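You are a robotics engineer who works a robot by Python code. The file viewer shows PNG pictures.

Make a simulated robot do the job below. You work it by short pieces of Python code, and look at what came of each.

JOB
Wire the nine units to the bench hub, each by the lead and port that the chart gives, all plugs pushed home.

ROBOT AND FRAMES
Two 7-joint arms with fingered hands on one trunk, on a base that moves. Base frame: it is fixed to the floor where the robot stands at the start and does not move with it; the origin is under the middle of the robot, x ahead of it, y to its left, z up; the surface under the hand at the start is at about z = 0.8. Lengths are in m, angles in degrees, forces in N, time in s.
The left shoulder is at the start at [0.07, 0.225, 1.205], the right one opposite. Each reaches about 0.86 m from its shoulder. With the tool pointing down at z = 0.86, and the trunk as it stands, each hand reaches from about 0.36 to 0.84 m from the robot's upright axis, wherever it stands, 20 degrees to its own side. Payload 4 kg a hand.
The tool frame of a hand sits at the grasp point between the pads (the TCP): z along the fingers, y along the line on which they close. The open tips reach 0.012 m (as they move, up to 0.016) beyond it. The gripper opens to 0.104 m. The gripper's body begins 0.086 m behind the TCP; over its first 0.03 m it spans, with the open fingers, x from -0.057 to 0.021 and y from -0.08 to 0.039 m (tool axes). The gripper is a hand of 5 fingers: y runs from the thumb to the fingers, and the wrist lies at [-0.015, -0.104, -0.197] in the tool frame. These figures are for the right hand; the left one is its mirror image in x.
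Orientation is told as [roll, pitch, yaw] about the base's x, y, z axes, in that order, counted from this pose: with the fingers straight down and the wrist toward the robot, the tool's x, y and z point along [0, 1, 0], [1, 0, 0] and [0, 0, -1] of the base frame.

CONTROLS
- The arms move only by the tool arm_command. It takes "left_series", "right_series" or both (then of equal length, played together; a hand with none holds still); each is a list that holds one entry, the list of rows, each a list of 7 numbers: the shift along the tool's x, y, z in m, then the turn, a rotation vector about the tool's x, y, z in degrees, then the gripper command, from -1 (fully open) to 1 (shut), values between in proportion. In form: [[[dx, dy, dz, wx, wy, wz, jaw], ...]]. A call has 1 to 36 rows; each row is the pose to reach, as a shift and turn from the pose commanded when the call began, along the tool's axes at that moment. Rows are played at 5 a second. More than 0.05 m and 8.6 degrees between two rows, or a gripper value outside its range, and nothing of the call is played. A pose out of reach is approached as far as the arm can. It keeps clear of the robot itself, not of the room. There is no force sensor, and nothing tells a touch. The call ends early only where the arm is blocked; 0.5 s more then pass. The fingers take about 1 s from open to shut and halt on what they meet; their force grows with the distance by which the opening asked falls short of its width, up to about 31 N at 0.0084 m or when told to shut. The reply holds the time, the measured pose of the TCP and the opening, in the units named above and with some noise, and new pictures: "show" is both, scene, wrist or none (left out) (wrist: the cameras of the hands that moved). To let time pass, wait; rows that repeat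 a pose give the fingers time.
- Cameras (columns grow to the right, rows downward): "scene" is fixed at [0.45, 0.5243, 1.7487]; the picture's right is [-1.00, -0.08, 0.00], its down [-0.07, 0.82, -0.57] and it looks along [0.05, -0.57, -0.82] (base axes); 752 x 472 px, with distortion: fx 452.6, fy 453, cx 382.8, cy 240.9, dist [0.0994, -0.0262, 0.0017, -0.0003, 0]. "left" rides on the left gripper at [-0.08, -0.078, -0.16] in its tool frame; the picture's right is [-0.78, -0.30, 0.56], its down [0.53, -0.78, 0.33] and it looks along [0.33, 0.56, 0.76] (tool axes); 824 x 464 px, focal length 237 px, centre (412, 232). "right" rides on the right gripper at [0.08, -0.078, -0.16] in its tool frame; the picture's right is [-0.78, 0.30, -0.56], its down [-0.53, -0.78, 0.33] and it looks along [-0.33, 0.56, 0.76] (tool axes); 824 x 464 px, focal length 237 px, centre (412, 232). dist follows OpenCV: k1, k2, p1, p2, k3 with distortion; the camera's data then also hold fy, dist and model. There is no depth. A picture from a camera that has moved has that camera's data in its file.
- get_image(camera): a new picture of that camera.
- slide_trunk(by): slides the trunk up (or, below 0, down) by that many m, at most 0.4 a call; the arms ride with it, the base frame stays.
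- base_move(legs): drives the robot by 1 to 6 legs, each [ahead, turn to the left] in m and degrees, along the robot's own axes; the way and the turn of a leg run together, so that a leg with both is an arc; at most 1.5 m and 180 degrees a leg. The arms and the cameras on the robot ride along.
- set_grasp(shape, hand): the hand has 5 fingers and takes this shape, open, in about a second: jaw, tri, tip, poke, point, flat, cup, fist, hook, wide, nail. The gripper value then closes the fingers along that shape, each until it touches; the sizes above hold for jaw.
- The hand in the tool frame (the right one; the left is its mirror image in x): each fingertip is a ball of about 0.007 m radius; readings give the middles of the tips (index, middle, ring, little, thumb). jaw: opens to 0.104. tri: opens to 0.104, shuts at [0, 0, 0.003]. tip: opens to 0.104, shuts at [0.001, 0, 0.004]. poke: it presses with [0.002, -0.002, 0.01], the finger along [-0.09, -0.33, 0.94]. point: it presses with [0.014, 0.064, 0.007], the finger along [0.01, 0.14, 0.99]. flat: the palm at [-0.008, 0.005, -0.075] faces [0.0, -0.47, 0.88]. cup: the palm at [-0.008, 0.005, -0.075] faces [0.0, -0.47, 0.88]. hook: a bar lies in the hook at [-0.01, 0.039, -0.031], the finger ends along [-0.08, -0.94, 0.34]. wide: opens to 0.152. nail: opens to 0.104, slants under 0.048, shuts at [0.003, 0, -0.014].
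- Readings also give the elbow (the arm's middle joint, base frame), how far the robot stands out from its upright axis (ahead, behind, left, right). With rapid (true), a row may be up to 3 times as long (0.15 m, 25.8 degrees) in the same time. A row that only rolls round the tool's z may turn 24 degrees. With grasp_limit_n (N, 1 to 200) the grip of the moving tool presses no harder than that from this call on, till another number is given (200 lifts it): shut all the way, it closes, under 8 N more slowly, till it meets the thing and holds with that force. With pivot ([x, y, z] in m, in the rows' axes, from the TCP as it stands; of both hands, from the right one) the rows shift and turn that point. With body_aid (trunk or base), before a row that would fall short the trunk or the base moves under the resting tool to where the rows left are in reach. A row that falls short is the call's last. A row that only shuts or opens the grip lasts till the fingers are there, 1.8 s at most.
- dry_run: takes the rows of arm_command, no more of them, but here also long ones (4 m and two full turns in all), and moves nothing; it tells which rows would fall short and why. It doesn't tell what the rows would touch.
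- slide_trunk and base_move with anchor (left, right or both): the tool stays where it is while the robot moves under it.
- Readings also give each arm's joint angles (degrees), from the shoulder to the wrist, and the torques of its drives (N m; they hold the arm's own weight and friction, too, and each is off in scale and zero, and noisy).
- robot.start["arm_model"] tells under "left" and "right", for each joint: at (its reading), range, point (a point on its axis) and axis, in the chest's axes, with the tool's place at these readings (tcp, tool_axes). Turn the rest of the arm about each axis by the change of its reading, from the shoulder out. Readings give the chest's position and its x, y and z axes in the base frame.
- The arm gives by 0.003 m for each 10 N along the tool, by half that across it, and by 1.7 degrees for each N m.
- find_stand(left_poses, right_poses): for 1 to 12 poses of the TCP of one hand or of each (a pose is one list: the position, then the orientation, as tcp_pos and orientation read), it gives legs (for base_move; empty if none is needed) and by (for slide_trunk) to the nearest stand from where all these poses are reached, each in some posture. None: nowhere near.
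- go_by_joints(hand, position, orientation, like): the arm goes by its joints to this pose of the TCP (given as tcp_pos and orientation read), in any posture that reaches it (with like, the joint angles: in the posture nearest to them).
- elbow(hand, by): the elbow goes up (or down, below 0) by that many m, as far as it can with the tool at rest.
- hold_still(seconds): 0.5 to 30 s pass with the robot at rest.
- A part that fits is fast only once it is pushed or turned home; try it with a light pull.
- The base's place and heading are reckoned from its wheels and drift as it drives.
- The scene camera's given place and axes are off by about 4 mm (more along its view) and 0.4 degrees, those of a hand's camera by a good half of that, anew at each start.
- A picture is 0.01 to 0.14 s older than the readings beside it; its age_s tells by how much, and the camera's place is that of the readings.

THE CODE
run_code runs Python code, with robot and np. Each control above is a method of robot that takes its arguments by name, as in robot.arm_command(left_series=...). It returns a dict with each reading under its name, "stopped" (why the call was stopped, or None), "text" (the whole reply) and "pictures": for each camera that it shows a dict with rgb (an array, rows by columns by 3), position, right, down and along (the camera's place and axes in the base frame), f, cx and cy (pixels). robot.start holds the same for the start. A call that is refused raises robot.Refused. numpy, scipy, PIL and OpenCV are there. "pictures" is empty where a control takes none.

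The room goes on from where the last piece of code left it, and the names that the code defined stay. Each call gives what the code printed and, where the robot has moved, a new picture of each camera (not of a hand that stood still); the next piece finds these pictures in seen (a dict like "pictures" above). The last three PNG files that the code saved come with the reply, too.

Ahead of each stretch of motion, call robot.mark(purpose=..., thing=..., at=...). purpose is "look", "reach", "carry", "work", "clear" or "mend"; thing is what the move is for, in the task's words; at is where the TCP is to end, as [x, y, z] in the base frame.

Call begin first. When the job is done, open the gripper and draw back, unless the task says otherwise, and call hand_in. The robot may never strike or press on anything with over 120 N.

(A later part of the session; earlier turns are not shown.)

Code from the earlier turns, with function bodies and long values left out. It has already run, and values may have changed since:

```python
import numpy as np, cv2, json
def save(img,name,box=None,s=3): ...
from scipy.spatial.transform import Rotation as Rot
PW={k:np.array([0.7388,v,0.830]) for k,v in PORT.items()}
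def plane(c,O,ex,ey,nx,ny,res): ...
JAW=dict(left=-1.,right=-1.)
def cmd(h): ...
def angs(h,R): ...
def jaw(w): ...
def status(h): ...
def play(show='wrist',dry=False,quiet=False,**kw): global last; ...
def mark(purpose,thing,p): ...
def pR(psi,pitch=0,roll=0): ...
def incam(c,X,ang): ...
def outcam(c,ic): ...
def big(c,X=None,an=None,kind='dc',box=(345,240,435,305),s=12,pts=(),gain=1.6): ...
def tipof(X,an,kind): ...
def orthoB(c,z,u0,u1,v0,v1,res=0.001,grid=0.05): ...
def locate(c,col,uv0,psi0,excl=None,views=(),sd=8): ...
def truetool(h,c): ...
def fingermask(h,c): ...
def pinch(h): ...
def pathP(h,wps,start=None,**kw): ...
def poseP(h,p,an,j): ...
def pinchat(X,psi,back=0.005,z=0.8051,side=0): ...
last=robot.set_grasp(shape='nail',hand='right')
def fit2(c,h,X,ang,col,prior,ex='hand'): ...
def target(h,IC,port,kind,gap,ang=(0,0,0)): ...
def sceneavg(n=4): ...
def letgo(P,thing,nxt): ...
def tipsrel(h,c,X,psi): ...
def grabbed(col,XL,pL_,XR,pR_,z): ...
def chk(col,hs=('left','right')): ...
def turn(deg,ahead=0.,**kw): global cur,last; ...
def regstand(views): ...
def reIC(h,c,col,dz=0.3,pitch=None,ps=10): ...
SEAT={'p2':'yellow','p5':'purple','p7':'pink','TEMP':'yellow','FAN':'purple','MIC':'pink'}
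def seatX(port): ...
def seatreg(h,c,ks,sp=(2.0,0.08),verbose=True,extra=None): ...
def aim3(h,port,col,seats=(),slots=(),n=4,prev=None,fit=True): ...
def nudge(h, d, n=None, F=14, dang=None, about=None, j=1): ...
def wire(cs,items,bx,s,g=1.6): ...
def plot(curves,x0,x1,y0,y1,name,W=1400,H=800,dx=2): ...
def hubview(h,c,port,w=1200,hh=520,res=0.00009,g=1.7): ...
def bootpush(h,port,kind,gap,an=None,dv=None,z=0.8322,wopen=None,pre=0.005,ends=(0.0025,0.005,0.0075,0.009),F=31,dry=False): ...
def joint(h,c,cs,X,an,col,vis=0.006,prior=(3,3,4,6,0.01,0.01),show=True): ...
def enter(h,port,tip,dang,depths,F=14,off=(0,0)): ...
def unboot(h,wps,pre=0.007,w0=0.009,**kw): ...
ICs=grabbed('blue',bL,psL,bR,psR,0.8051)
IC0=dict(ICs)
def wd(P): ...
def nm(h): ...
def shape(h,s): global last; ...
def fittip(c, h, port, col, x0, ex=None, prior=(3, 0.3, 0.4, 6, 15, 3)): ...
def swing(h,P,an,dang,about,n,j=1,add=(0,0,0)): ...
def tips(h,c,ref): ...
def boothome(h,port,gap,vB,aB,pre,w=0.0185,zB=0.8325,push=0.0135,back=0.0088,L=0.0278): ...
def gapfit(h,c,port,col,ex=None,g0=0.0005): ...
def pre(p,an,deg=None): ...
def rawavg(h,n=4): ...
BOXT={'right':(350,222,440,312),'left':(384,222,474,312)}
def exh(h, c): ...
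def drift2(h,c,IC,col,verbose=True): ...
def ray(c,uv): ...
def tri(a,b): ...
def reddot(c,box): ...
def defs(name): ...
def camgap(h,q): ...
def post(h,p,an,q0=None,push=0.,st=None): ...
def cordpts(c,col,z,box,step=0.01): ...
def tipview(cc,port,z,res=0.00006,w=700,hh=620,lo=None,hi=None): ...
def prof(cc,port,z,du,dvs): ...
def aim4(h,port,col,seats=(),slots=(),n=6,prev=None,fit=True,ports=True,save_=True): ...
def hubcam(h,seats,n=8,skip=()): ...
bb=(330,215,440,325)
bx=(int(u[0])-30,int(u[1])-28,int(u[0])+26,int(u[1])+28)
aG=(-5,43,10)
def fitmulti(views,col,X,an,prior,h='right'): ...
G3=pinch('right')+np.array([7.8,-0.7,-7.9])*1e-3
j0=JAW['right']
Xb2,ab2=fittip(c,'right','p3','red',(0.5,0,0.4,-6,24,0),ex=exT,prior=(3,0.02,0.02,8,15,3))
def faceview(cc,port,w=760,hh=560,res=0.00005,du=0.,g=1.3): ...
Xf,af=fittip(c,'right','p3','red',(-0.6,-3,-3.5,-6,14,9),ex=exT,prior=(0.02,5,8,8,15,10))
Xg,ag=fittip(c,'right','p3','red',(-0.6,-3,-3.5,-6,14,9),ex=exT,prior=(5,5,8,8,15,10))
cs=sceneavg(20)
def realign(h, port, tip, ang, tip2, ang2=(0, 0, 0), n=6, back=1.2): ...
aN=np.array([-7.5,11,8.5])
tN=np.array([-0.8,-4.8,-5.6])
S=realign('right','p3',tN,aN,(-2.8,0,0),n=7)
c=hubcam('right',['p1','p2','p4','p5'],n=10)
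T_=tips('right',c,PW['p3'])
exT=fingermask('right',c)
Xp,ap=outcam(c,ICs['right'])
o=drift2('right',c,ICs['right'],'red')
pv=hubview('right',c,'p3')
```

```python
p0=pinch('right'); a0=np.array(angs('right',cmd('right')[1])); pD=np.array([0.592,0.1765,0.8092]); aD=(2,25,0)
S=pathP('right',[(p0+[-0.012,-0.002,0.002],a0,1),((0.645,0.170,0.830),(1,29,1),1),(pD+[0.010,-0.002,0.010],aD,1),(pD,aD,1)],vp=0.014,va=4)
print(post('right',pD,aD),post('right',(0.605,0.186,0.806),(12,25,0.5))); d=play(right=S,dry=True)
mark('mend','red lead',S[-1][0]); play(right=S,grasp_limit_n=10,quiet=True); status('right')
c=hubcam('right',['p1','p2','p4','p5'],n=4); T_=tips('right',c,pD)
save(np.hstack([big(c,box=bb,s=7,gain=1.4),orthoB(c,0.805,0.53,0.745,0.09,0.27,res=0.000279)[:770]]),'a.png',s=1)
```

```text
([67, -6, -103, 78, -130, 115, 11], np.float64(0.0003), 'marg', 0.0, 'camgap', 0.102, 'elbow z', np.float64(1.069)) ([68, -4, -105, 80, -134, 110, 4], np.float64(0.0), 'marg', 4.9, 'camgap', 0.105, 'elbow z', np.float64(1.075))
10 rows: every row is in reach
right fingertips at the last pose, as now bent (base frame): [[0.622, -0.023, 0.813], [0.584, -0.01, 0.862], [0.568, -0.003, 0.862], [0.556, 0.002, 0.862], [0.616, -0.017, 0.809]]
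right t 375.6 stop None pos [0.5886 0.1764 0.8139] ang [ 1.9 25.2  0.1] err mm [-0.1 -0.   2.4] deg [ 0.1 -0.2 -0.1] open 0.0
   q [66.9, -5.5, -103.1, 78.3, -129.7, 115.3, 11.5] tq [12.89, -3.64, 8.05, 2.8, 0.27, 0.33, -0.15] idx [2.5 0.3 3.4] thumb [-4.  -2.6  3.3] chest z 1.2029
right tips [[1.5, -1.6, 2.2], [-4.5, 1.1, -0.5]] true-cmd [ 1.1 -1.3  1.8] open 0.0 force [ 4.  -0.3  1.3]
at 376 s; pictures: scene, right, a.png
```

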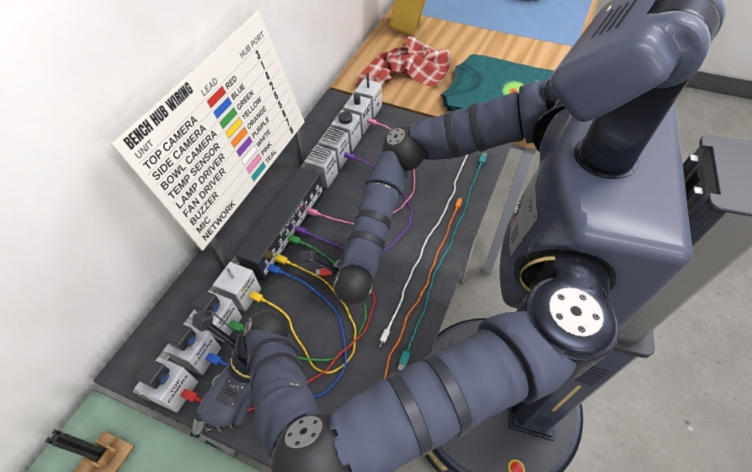

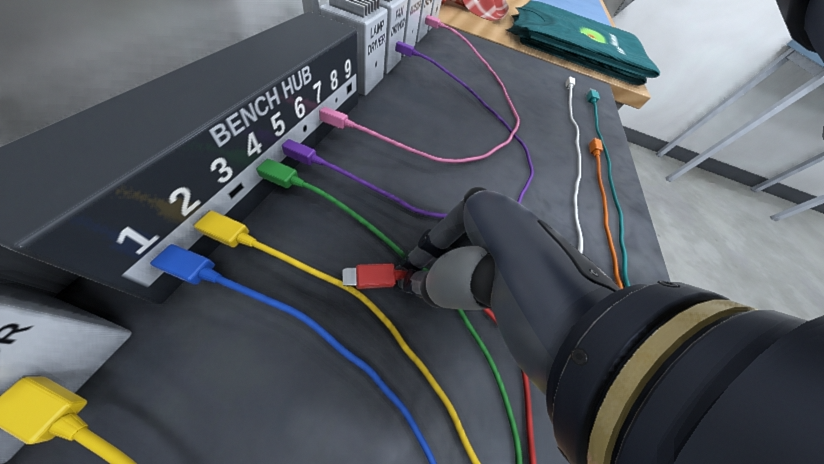

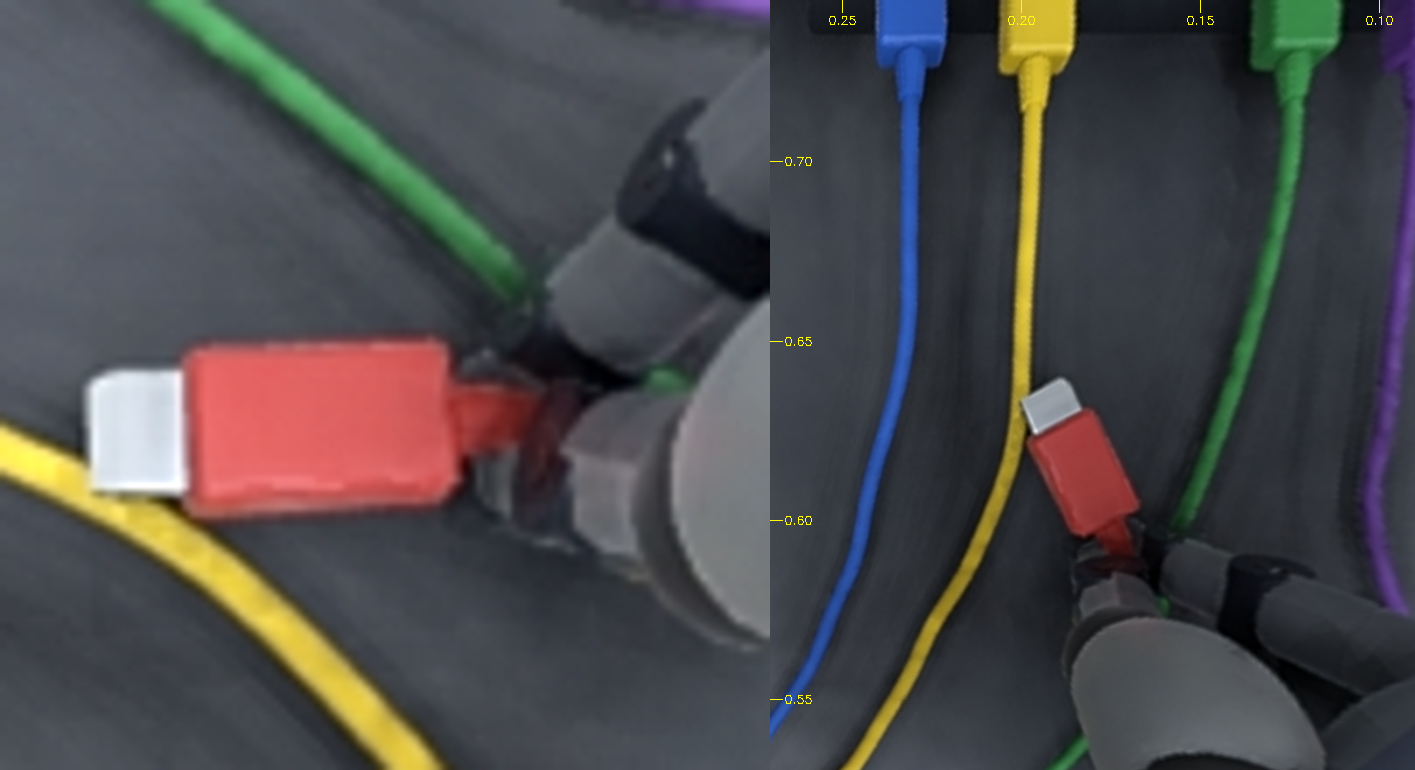

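```python
S=[poseP('right',pD,aD,jaw(0.005)),poseP('right',pD,aD,jaw(0.012))]
aH=(16,25,0.5); S+=pathP('right',[(pD+[0.001,0.001,0.008],(5,25,0),jaw(0.014)),((0.602,0.182,0.827),aH,jaw(0.023))],start=S[-1],vp=0.010,va=5)
d=play(right=S,dry=True); play(right=S,grasp_limit_n=10,quiet=True); TQ0=last; status('right')
c=hubcam('right',['p1','p2','p4','p5'],n=6); exT=fingermask('right',c)
save(np.hstack([big(c,box=bb,s=7,gain=1.4),orthoB(c,0.805,0.53,0.745,0.09,0.27,res=0.000279)[:770]]),'a.png',s=1)
rR,aR_=locate(c,'red',(0.612,0.186),20,excl=exT); print([np.round(v,4) for v in fit2(c,'right',rR,aR_,'red',[3,2,0.01,10,10,8],ex=exT)])
```

```text
7 rows: every row is in reach
right fingertips at the last pose, as now bent (base frame): [[0.63, -0.021, 0.829], [0.594, -0.017, 0.881], [0.576, -0.014, 0.88], [0.563, -0.012, 0.879], [0.624, -0.017, 0.826]]
right t 378.3 stop None pos [0.5992 0.1792 0.83  ] ang [16.2 24.9  0.4] err mm [ 0.3 -1.8  0.7] deg [-0.1  0.1  0.2] open 0.0214
   q [70.1, -1.3, -104.4, 87.4, -134.4, 111.9, 1.8] tq [14.45, -3.16, 8.64, 1.94, -0.72, 0.48, -0.08] idx [-0.1 18.2  3.6] thumb [  0.  -18.7   3.4] chest z 1.2011
red [0.6164 0.1691 0.8051] 8.0 [0.09 0.08 0.38] 0.205
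[array([0.6177, 0.1699, 0.8051]), array([-4.8326, 15.3921, -2.3979]), array([0.0439, 0.0349, 0.01  , 0.4522, 1.0707, 0.9393]), np.float64(0.0624)]
at 378 s; pictures: scene, right, a.png
```

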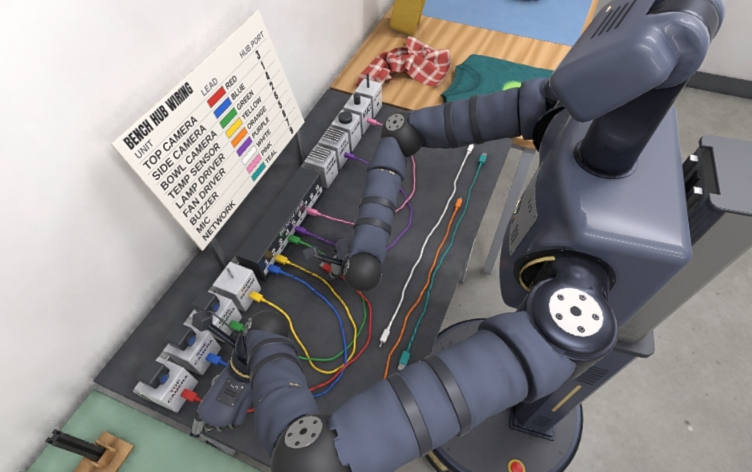

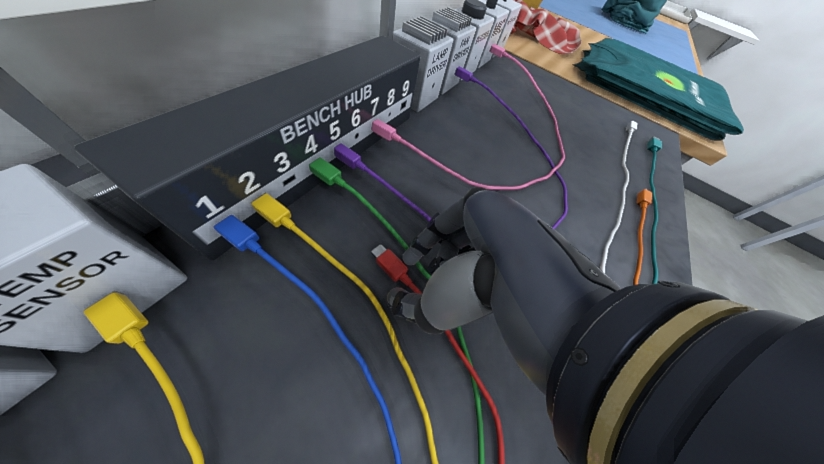

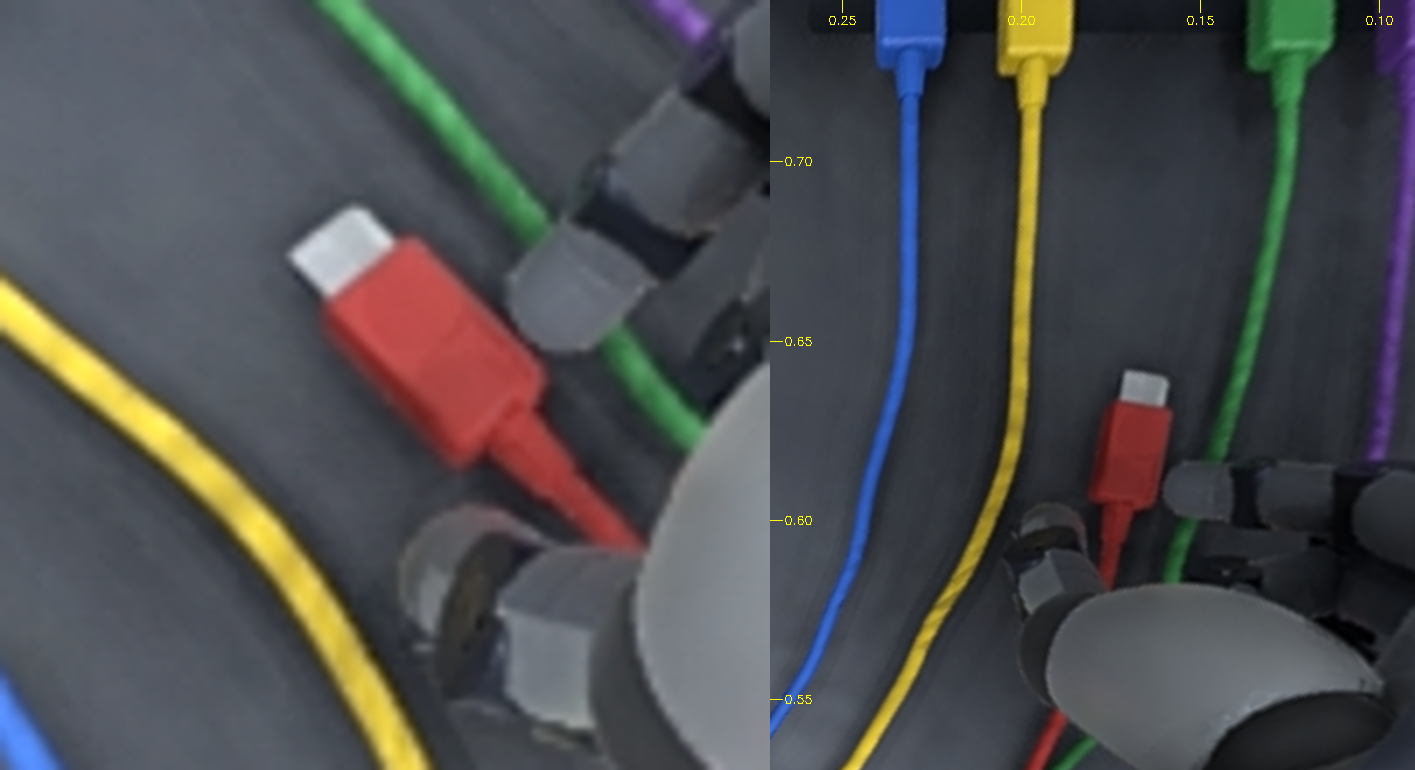

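```python
rR,aR_=locate(c,'red',(0.618,0.170),-9,excl=exT)
for pr in([3,2,0.01,10,0.01,0.01],[3,2,1,10,10,8]): print([np.round(v,4) for v in fit2(c,'right',rR,aR_,'red',pr,ex=exT)])
X_,an_,_,_=fit2(c,'right',rR,aR_,'red',[3,2,0.01,10,0.01,0.01],ex=exT); rR=X_; psR=an_[0]
print('true-cmd',np.round((truetool('right',c)[0]-cmd('right')[0])*1e3,1))
for ps in(psR,psR+3,psR+6):
    for a_ in(25,28,22): print(round(ps,1),a_,post('right',pinchat(rR,psR,0.009,0.806),(ps,a_,0.5))[2:4],post('right',pinchat(rR,psR,0.009,0.806),(ps,a_,0.5),push=0.3)[:4],post('right',(0.64,0.172,0.83),(-2,a_,0.5))[2:4])
save(big(c,rR,an_,'usb',box=bb,s=7,gain=1.4),'a.png',s=1)
```

```text
red [0.6174 0.17   0.8051] -10.0 [0.06 0.05 0.29] 0.051
[array([0.6175, 0.1699, 0.8051]), array([-1.02611e+01,  1.00000e-04, -1.00000e-04]), array([0.04  , 0.0309, 0.01  , 0.1957, 0.01  , 0.01  ]), np.float64(0.0533)]
[array([0.6175, 0.17  , 0.8053]), array([-10.098 ,   0.6429,  -0.9677]), array([0.1418, 0.2037, 0.5027, 0.4567, 1.1462, 0.927 ]), np.float64(0.053)]
true-cmd [ 0.6 -1.6  0.2]
-10.3 25 ('marg', 0.0) ([79, -13, -120, 67, -102, 102, 21], np.float64(0.0002), 'marg', 9.8) ('marg', 0.6)
-10.3 28 ('marg', 0.0) ([79, -14, -121, 68, -104, 103, 24], np.float64(0.0002), 'marg', 9.3) ('marg', 0.3)
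-10.3 22 ('marg', 0.0) ([80, -13, -119, 66, -100, 102, 19], np.float64(0.0002), 'marg', 10.4) ('marg', 0.8)
-7.3 25 ('marg', 0.0) ([80, -12, -120, 69, -104, 102, 20], np.float64(0.0002), 'marg', 10.6) ('marg', 0.6)
-7.3 28 ('marg', 0.0) ([79, -13, -121, 70, -106, 102, 23], np.float64(0.0002), 'marg', 10.1) ('marg', 0.3)
-7.3 22 ('marg', 0.0) ([80, -12, -119, 69, -102, 101, 18], np.float64(0.0002), 'marg', 11.1) ('marg', 0.8)
-4.3 25 ('marg', 0.0) ([80, -12, -120, 72, -106, 101, 19], np.float64(0.0001), 'marg', 11.4) ('marg', 0.6)
-4.3 28 ('marg', 0.0) ([79, -12, -121, 72, -108, 102, 22], np.float64(0.0002), 'marg', 10.9) ('marg', 0.3)
-4.3 22 ('marg', 0.0) ([80, -11, -120, 71, -104, 101, 16], np.float64(0.0001), 'marg', 11.8) ('marg', 0.8)
at 378 s; pictures: a.png
```

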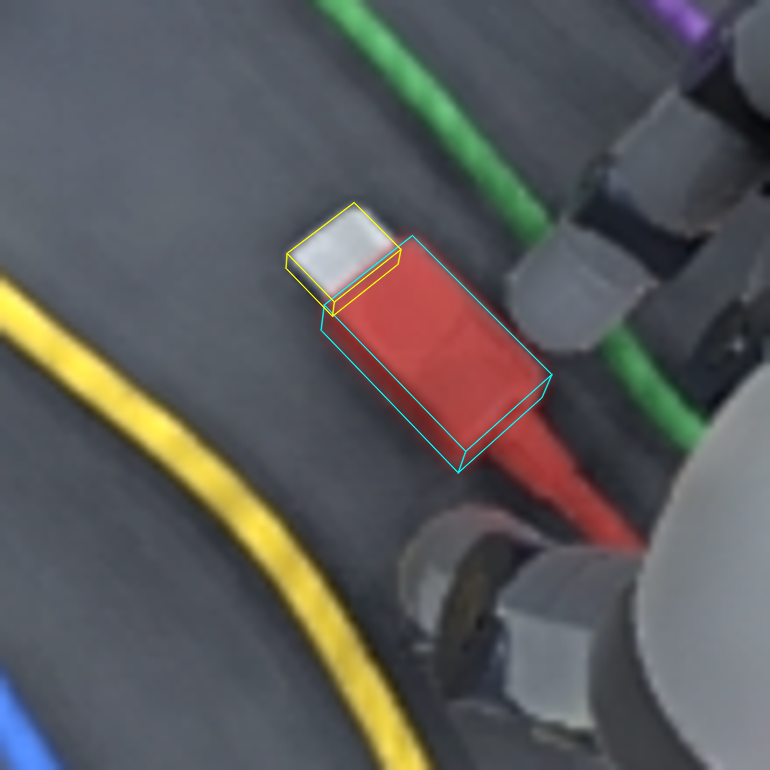

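```python
psH=-6.5; GR=pinchat(rR,psR,0.0088,0.8036,0.0006)+np.array([-0.0004,0.0010,0]); aGR=(psH,25,0.5); j0=JAW['right']
S=pathP('right',[(GR+[0,0.0005,0.016],aGR,j0),(GR,aGR,j0)],vp=0.008,va=5)
d=play(right=S,dry=True)
mark('reach','red lead',S[-1][0]); play(right=S,quiet=True); status('right')
c=hubcam('right',['p1','p2','p4','p5'],n=6); exT=fingermask('right',c); rR2,aR2=locate(c,'red',rR,psR,excl=exT); tipsrel('right',c,rR2,aR2[0]); print('true-cmd',np.round((truetool('right',c)[0]-cmd('right')[0])*1e3,1))
save(np.hstack([big(c,box=BOXT['right'],s=8,gain=1.4),big(c,rR2,aR2,'usb',box=BOXT['right'],s=8,gain=1.4)]),'a.png',s=1)
```

```text
9 rows: every row is in reach
right fingertips at the last pose, as now bent (base frame): [[0.624, -0.046, 0.803], [0.607, -0.015, 0.846], [0.59, -0.004, 0.847], [0.579, 0.003, 0.848], [0.639, -0.013, 0.805]]
right t 380.5 stop None pos [0.604  0.1737 0.8137] ang [-6.5 25.3 -0.1] err mm [-1.3  0.3  7.8] deg [-0.6 -0.2 -0. ] open 0.0237
   q [67.9, -7.9, -102.8, 69.8, -124.8, 114.7, 14.2] tq [9.37, -3.48, 5.61, 2.32, 1.26, -1.06, -0.28] idx [ 1.  18.3  4.6] thumb [  0.  -18.7   3.4] chest z 1.2015
red [0.6175 0.17   0.8051] -10.4 [0.05 0.05 0.28] 0.054
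right index [ -8.5 -18.8   3.4] thumb [-12.4  18.1   4. ] force [ 3.2  0.1 12.5]
true-cmd [-0.3 -1.8  6.3]
at 380 s; pictures: scene, right, a.png
```

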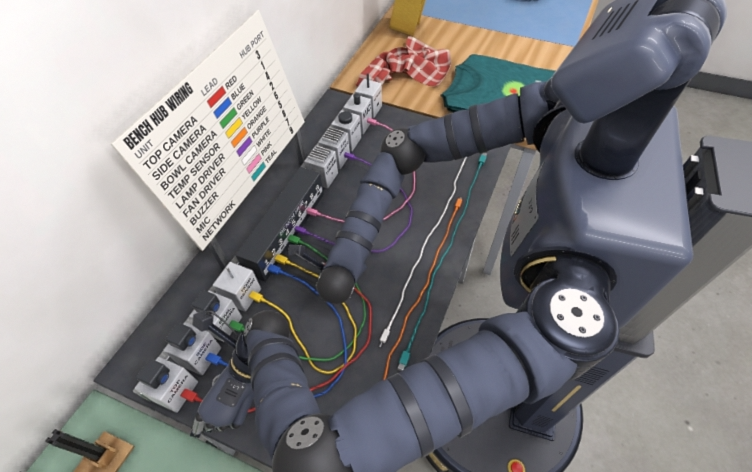

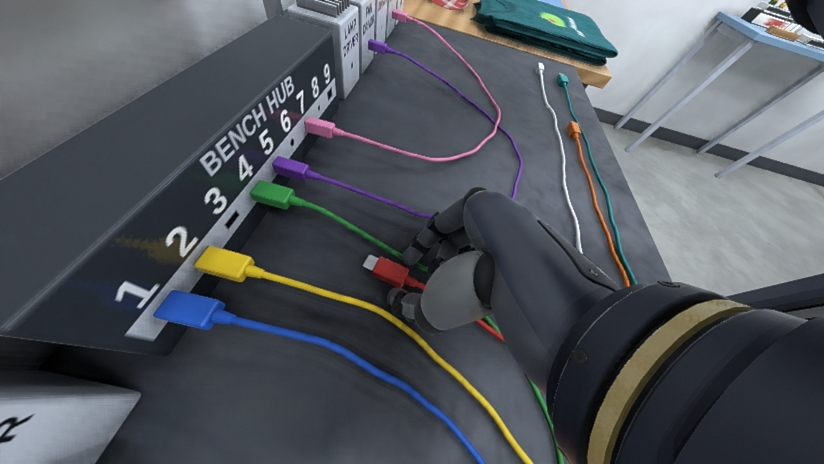

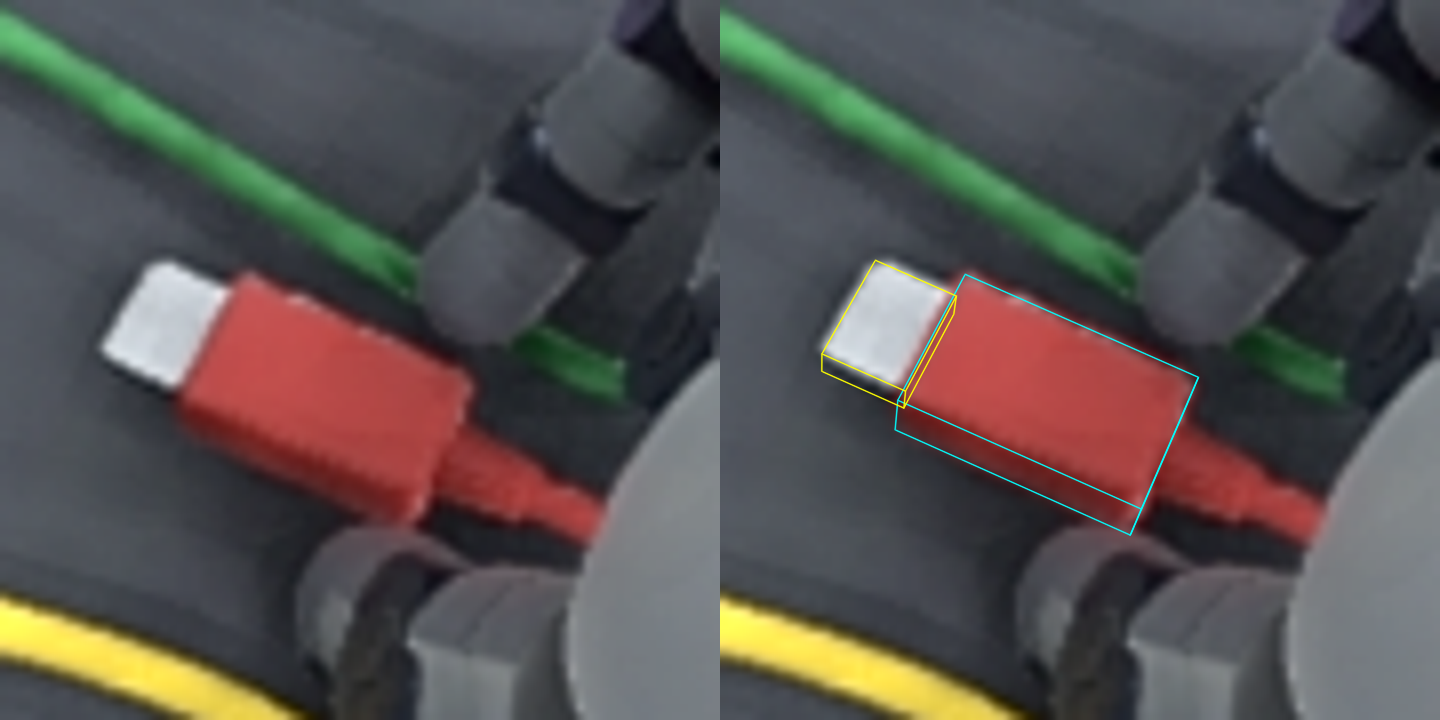

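```python
g1=GR+[0.001,0,0.0062]; g2=g1+[0.012,0.0075,0]; a2=(-1.5,25,0.5); g3=g2+[0.0003,0,-0.0052]; wj=jaw(0.0205)
S=[poseP('right',g1,aGR,j0),poseP('right',g1,aGR,1),poseP('right',g1,aGR,1)]
S+=pathP('right',[(g2,a2,1)],start=S[-1],vp=0.007,va=4)
S+=[poseP('right',g2,a2,wj),poseP('right',(g2+g3)/2,a2,wj),poseP('right',g3,a2,wj)]
d=play(right=S,dry=True); play(right=S,grasp_limit_n=9,quiet=True); status('right')
c=hubcam('right',['p1','p2','p4','p5'],n=6); exT=fingermask('right',c); rR2,aR2=locate(c,'red',rR+[0.012,0.008,0],-3,excl=exT); tipsrel('right',c,rR2,aR2[0]); print('true-cmd',np.round((truetool('right',c)[0]-cmd('right')[0])*1e3,1))
save(np.hstack([big(c,box=BOXT['right'],s=8,gain=1.4),big(c,rR2,aR2,'usb',box=BOXT['right'],s=8,gain=1.4)]),'a.png',s=1)
```

```text
10 rows: every row is in reach
right fingertips at the last pose, as now bent (base frame): [[0.641, -0.045, 0.805], [0.62, -0.014, 0.847], [0.603, -0.005, 0.848], [0.591, 0.001, 0.849], [0.652, -0.009, 0.806]]
right t 383.8 stop None pos [0.6177 0.1808 0.8119] ang [-1.2 25.2  0.5] err mm [-0.8  0.2  5. ] deg [-0.  -0.2  0.3] open 0.0208
   q [67.1, -7.4, -101.7, 69.7, -129.9, 112.8, 8.1] tq [10.1, -1.49, 4.74, 1.69, 0.59, -0.44, -0.18] idx [ 0.2 16.9  4.3] thumb [  0.4 -18.    2.9] chest z 1.2033
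red [0.63   0.1786 0.8051] -3.5 [0.05 0.05 0.32] 0.056
right index [ -9.  -16.3   2.3] thumb [-10.8  18.6   3.9] force [ 0.3  2.  11.6]
true-cmd [-0.2 -0.7  4.4]
at 384 s; pictures: scene, right, a.png
```

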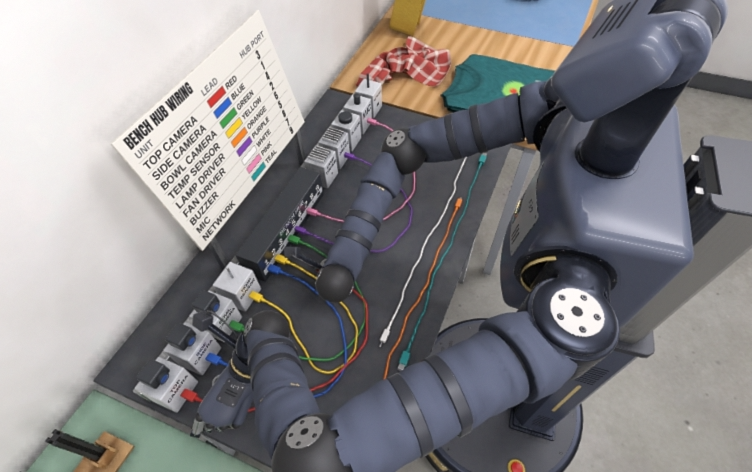

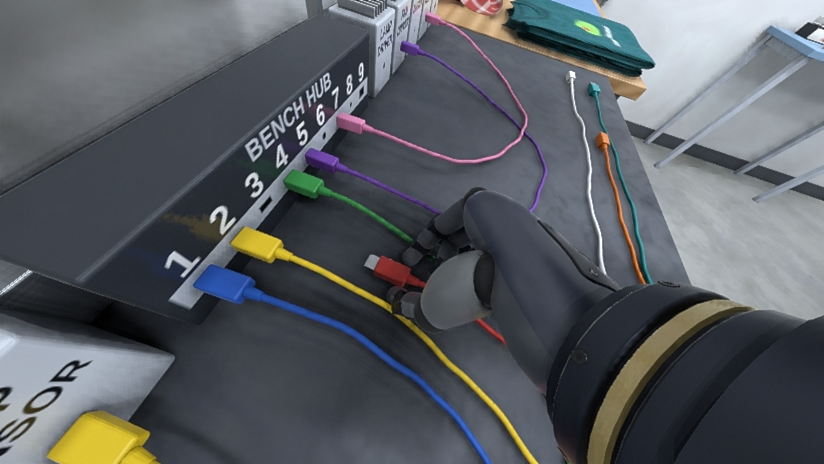

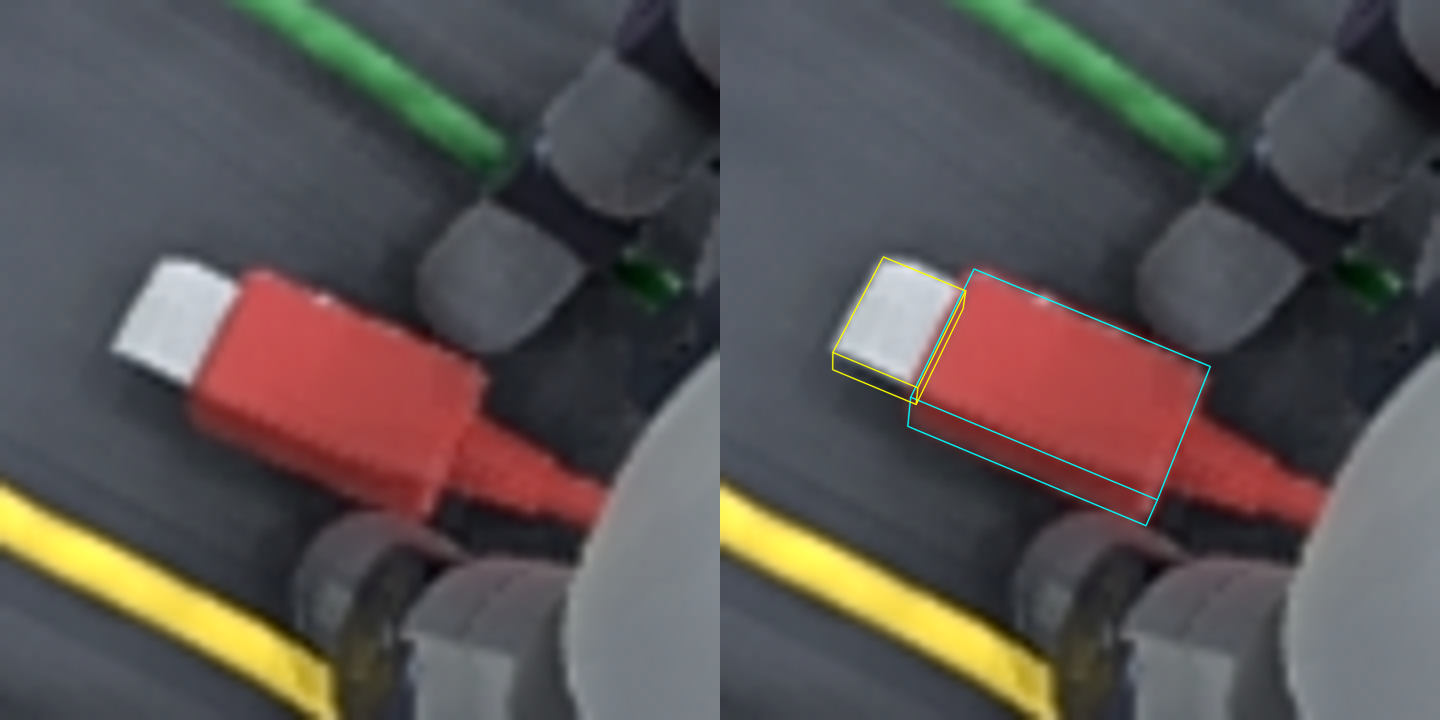

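```python
a3=(-2.5,25,-2.0); g4=g3+[0.0002,-0.0006,-0.0012]
play(right=[poseP('right',g4,a3,wj),poseP('right',g4,a3,1),poseP('right',g4,a3,1)],grasp_limit_n=12,quiet=True); status('right')
c=hubcam('right',['p1','p2','p4','p5'],n=8); exT=fingermask('right',c)
X_,an_,_,rms=fit2(c,'right',rR2,aR2,'red',[3,2,0.01,10,0.01,0.01],ex=exT); print(np.round(X_,4),np.round(an_,1),rms); IC0['right']=ICs['right']=incam(c,X_,an_); oRef=drift2('right',c,ICs['right'],'red'); cRef=c; tipsrel('right',c,X_,an_[0]); print('true-cmd',np.round((truetool('right',c)[0]-cmd('right')[0])*1e3,1))
tR,taR=target('right',ICs['right'],'p3','usb',0.006,ang=(-1,0,0)); print(np.round(tR,4),np.round(taR,1))
save(np.hstack([big(c,box=BOXT['right'],s=8,gain=1.4),big(c,X_,an_,'usb',box=BOXT['right'],s=8,gain=1.4)]),'a.png',s=1)
```

```text
right t 384.9 stop None pos [0.6174 0.1819 0.8126] ang [-2.3 25.5 -1.4] err mm [-1.3  1.8  6.9] deg [ 0.6 -0.5  0.2] open 0.0106
   q [67.0, -9.1, -102.1, 66.9, -129.6, 113.9, 7.7] tq [10.5, -0.4, 3.98, 0.43, 0.53, 0.24, -0.21] idx [1.3 9.9 3.8] thumb [  2.2 -15.5   3.2] chest z 1.2031
[0.6314 0.1821 0.8051] [-6.6  0.   0. ] 0.06030381088314674
   shift [0. 0. 0.] turn [-0. -0.  0.] [0.3 0.  0. ] 0.06
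   shift [-0.   0.   0.1] turn [-0.5 -1.5  0. ] [0.5 1.  0. ] 0.06
   shift [-0.1  0.1  0.3] turn [ 0.  -0.4  4.5] [0.4 0.9 0.8] 0.058
right index [ -9.9 -11.9   4.2] thumb [-11.3  13.5   4.5] force [-0.3  5.7 11.5]
true-cmd [-1.   1.4  6.2]
[0.6989 0.1703 0.8357] [ 3.4 25.3 -1.3]
at 385 s; pictures: scene, right, a.png
```

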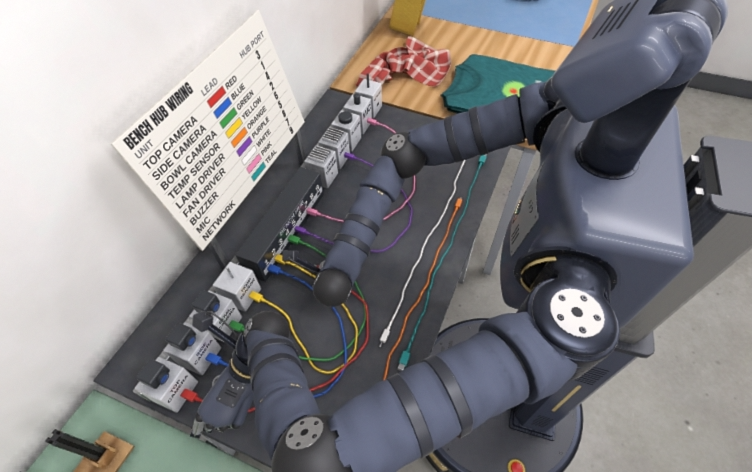

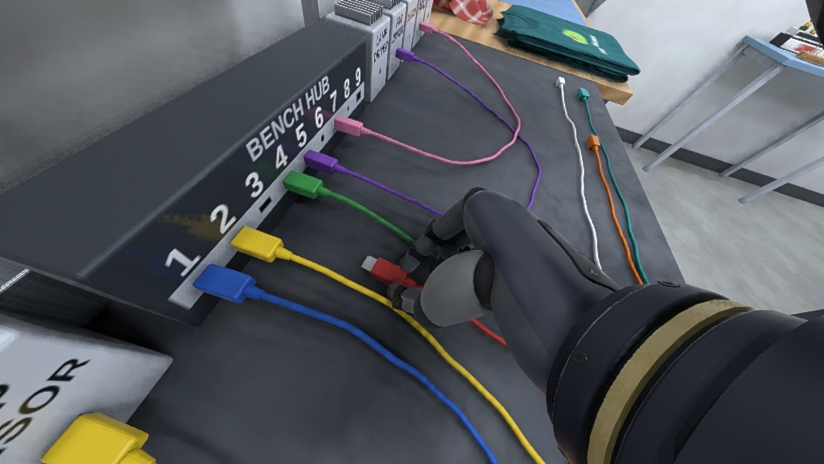

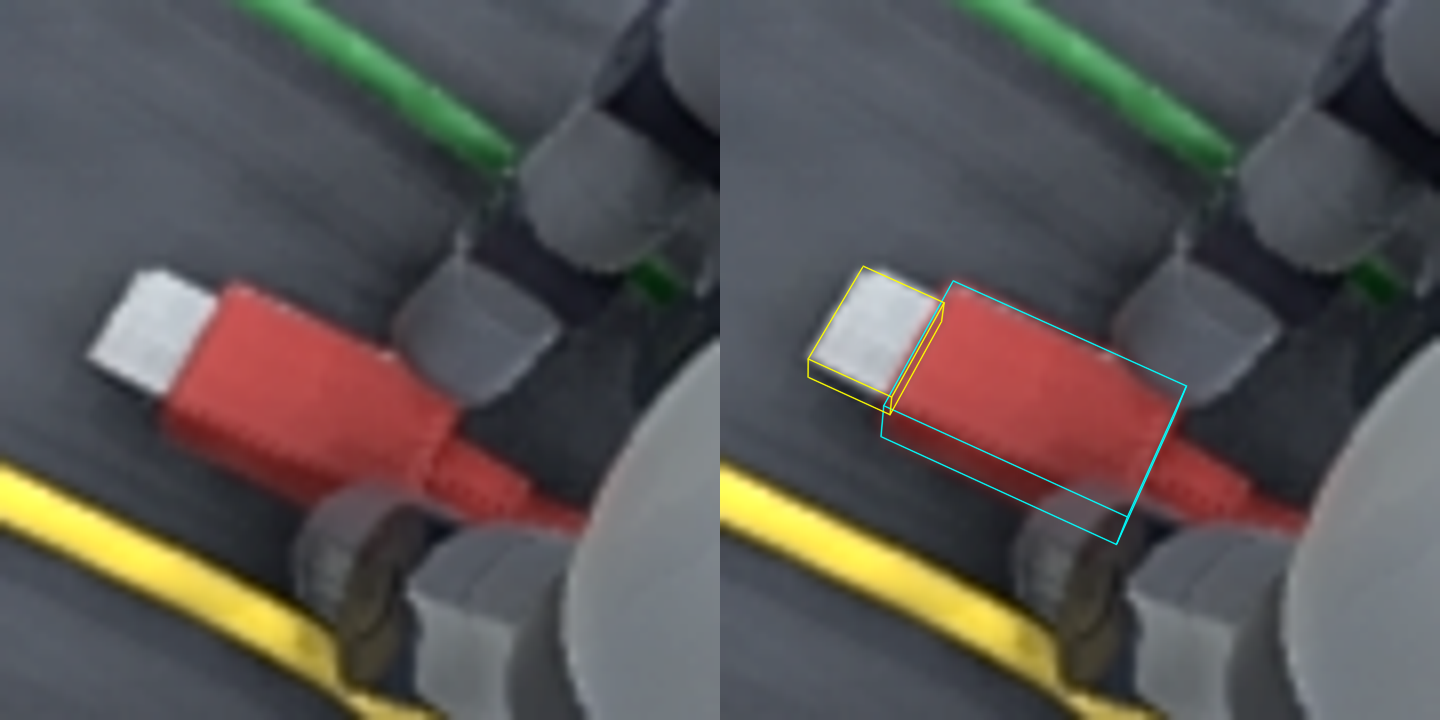

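```python
g5=g4+[0.002,0.0012,0.0070]; g6=g4+[0.004,-0.0030,0.0066]; a4=(0,25,0); a5=(-2.5,34,1.2); g7=g6+[0.0012,0.0002,-0.0056]; wj=jaw(0.0195)
S=[poseP('right',g5,a3,1),poseP('right',(g5+g6)/2,a4,1),poseP('right',g6,a4,1),poseP('right',g6,a4,wj)]
S+=pathP('right',[(g6+[0.001,0,0.0005],(-1.5,31,1),wj),(g7,a5,wj)],start=S[-1],vp=0.006,va=4)
d=play(right=S,dry=True)
if 'every row' in d['text']:
    play(right=S,grasp_limit_n=8,quiet=True); status('right')
    c=hubcam('right',['p1','p2','p4','p5'],n=6); exT=fingermask('right',c); rR2,aR2=locate(c,'red',X_+[0.004,-0.005,0],-4,excl=exT); tipsrel('right',c,rR2,aR2[0]); print('true-cmd',np.round((truetool('right',c)[0]-cmd('right')[0])*1e3,1))
    save(np.hstack([big(c,box=BOXT['right'],s=8,gain=1.4),big(c,rR2,aR2,'usb',box=BOXT['right'],s=8,gain=1.4)]),'a.png',s=1)
```

```text
9 rows: every row is in reach
right fingertips at the last pose, as now bent (base frame): [[0.648, -0.042, 0.804], [0.617, -0.016, 0.843], [0.602, -0.007, 0.841], [0.59, -0.001, 0.84], [0.657, -0.019, 0.806]]
right t 387.8 stop None pos [0.6227 0.1764 0.8111] ang [-2.3 34.3  0.9] err mm [-1.  -0.9  4.9] deg [-0.3 -0.3  0.1] open 0.0196
   q [65.6, -7.4, -104.1, 71.3, -136.2, 113.7, 15.1] tq [10.24, -2.8, 5.58, 1.31, 0.74, -0.62, -0.28] idx [ 1.2 15.7  4.4] thumb [  0.8 -18.    3.4] chest z 1.2029
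red [0.6372 0.1741 0.8051] -8.6 [0.06 0.05 0.3 ] 0.05
right index [ -8.5 -16.    3. ] thumb [-13.2  17.4   4.2] force [ 0.3  1.1 11. ]
true-cmd [-0.1 -1.9  5.1]
at 388 s; pictures: scene, right, a.png
```

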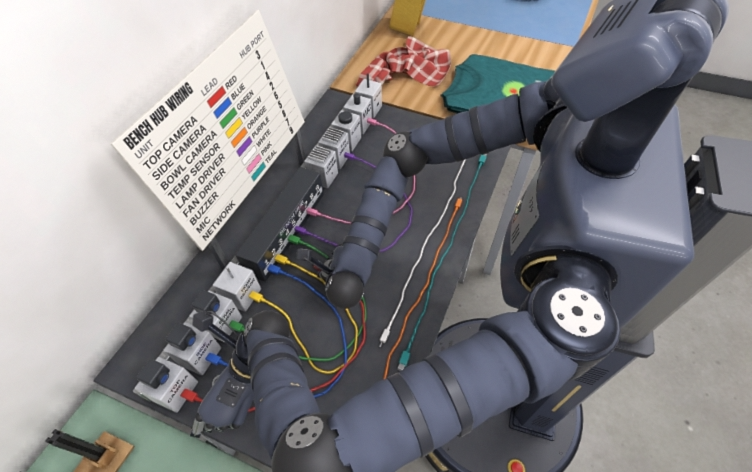

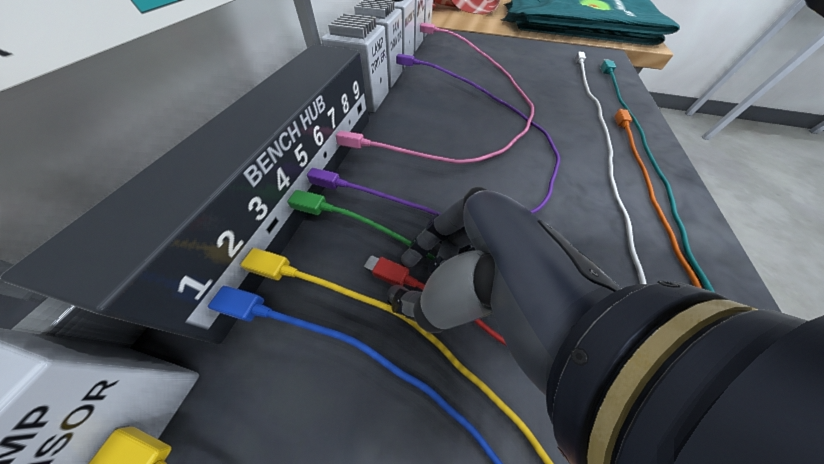

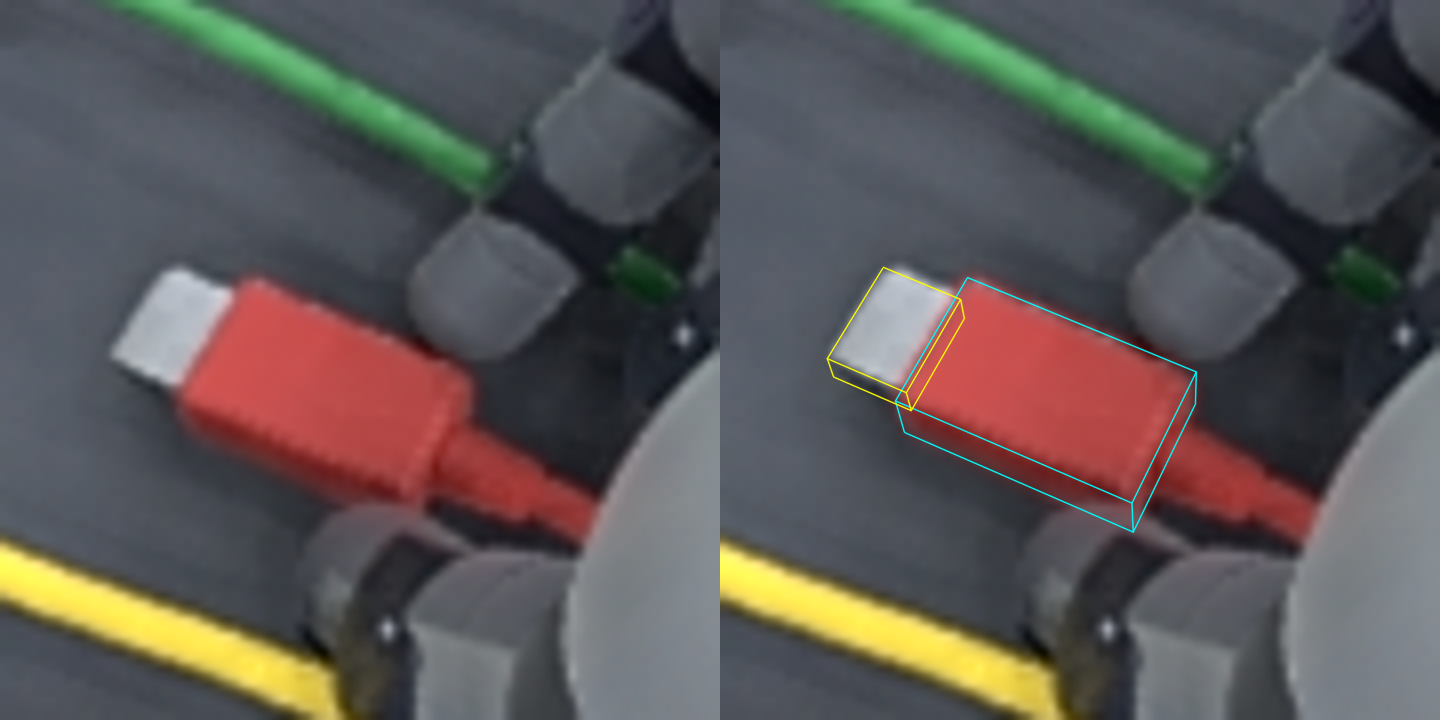

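```python
a6=(-6.0,33,1.2); g8=g7+[0.0020,0.0002,-0.0014]
play(right=[poseP('right',g8+[-0.0006,0,0.0022],a6,wj),poseP('right',g8,a6,wj),poseP('right',g8,a6,1),poseP('right',g8,a6,1)],grasp_limit_n=7,quiet=True); status('right')
c=hubcam('right',['p1','p2','p4','p5'],n=8); exT=fingermask('right',c)
X_,an_,_,rms=fit2(c,'right',rR2,aR2,'red',[3,2,0.01,10,0.01,0.01],ex=exT); print(np.round(X_,4),np.round(an_,1),rms); IC0['right']=ICs['right']=incam(c,X_,an_); oRef=drift2('right',c,ICs['right'],'red'); cRef=c; tipsrel('right',c,X_,an_[0]); print('true-cmd',np.round((truetool('right',c)[0]-cmd('right')[0])*1e3,1))
tR,taR=target('right',ICs['right'],'p3','usb',0.006,ang=(-1,0,0)); print(np.round(tR,4),np.round(taR,1))
save(np.hstack([big(c,box=BOXT['right'],s=8,gain=1.4),big(c,X_,an_,'usb',box=BOXT['right'],s=8,gain=1.4)]),'a.png',s=1)
```

```text
right t 389.1 stop None pos [0.6249 0.1782 0.8135] ang [-6.1 33.6  0.9] err mm [-0.8  0.5  8.7] deg [-0.4 -0.6 -0.2] open 0.0103
   q [65.2, -8.8, -102.7, 67.5, -134.8, 114.5, 15.7] tq [9.49, -2.86, 5.28, 1.47, 0.66, -1.26, -0.29] idx [ 1.  14.   3.5] thumb [  0.8 -12.9   3. ] chest z 1.2027
[0.6376 0.1725 0.8051] [-9.1 -0.   0. ] 0.06213378659233812
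   shift [ 0. -0. -0.] turn [ 0. -0.  0.] [0.2 0.  0. ] 0.062
   shift [ 0. -0. -0.] turn [-0.5 -1.4  0. ] [0.5 1.1 0. ] 0.062
   shift [0. 0. 0.] turn [-0.2 -0.9  1.5] [0.5 1.1 0.8] 0.061
right index [ -8.8 -13.3   3.7] thumb [-10.6  13.5   4.4] force [-0.9 -0.4 13.5]
true-cmd [-0.1 -2.7  6.6]
[0.7005 0.173  0.8357] [ 1.9 33.6  0.8]
at 389 s; pictures: scene, right, a.png
```

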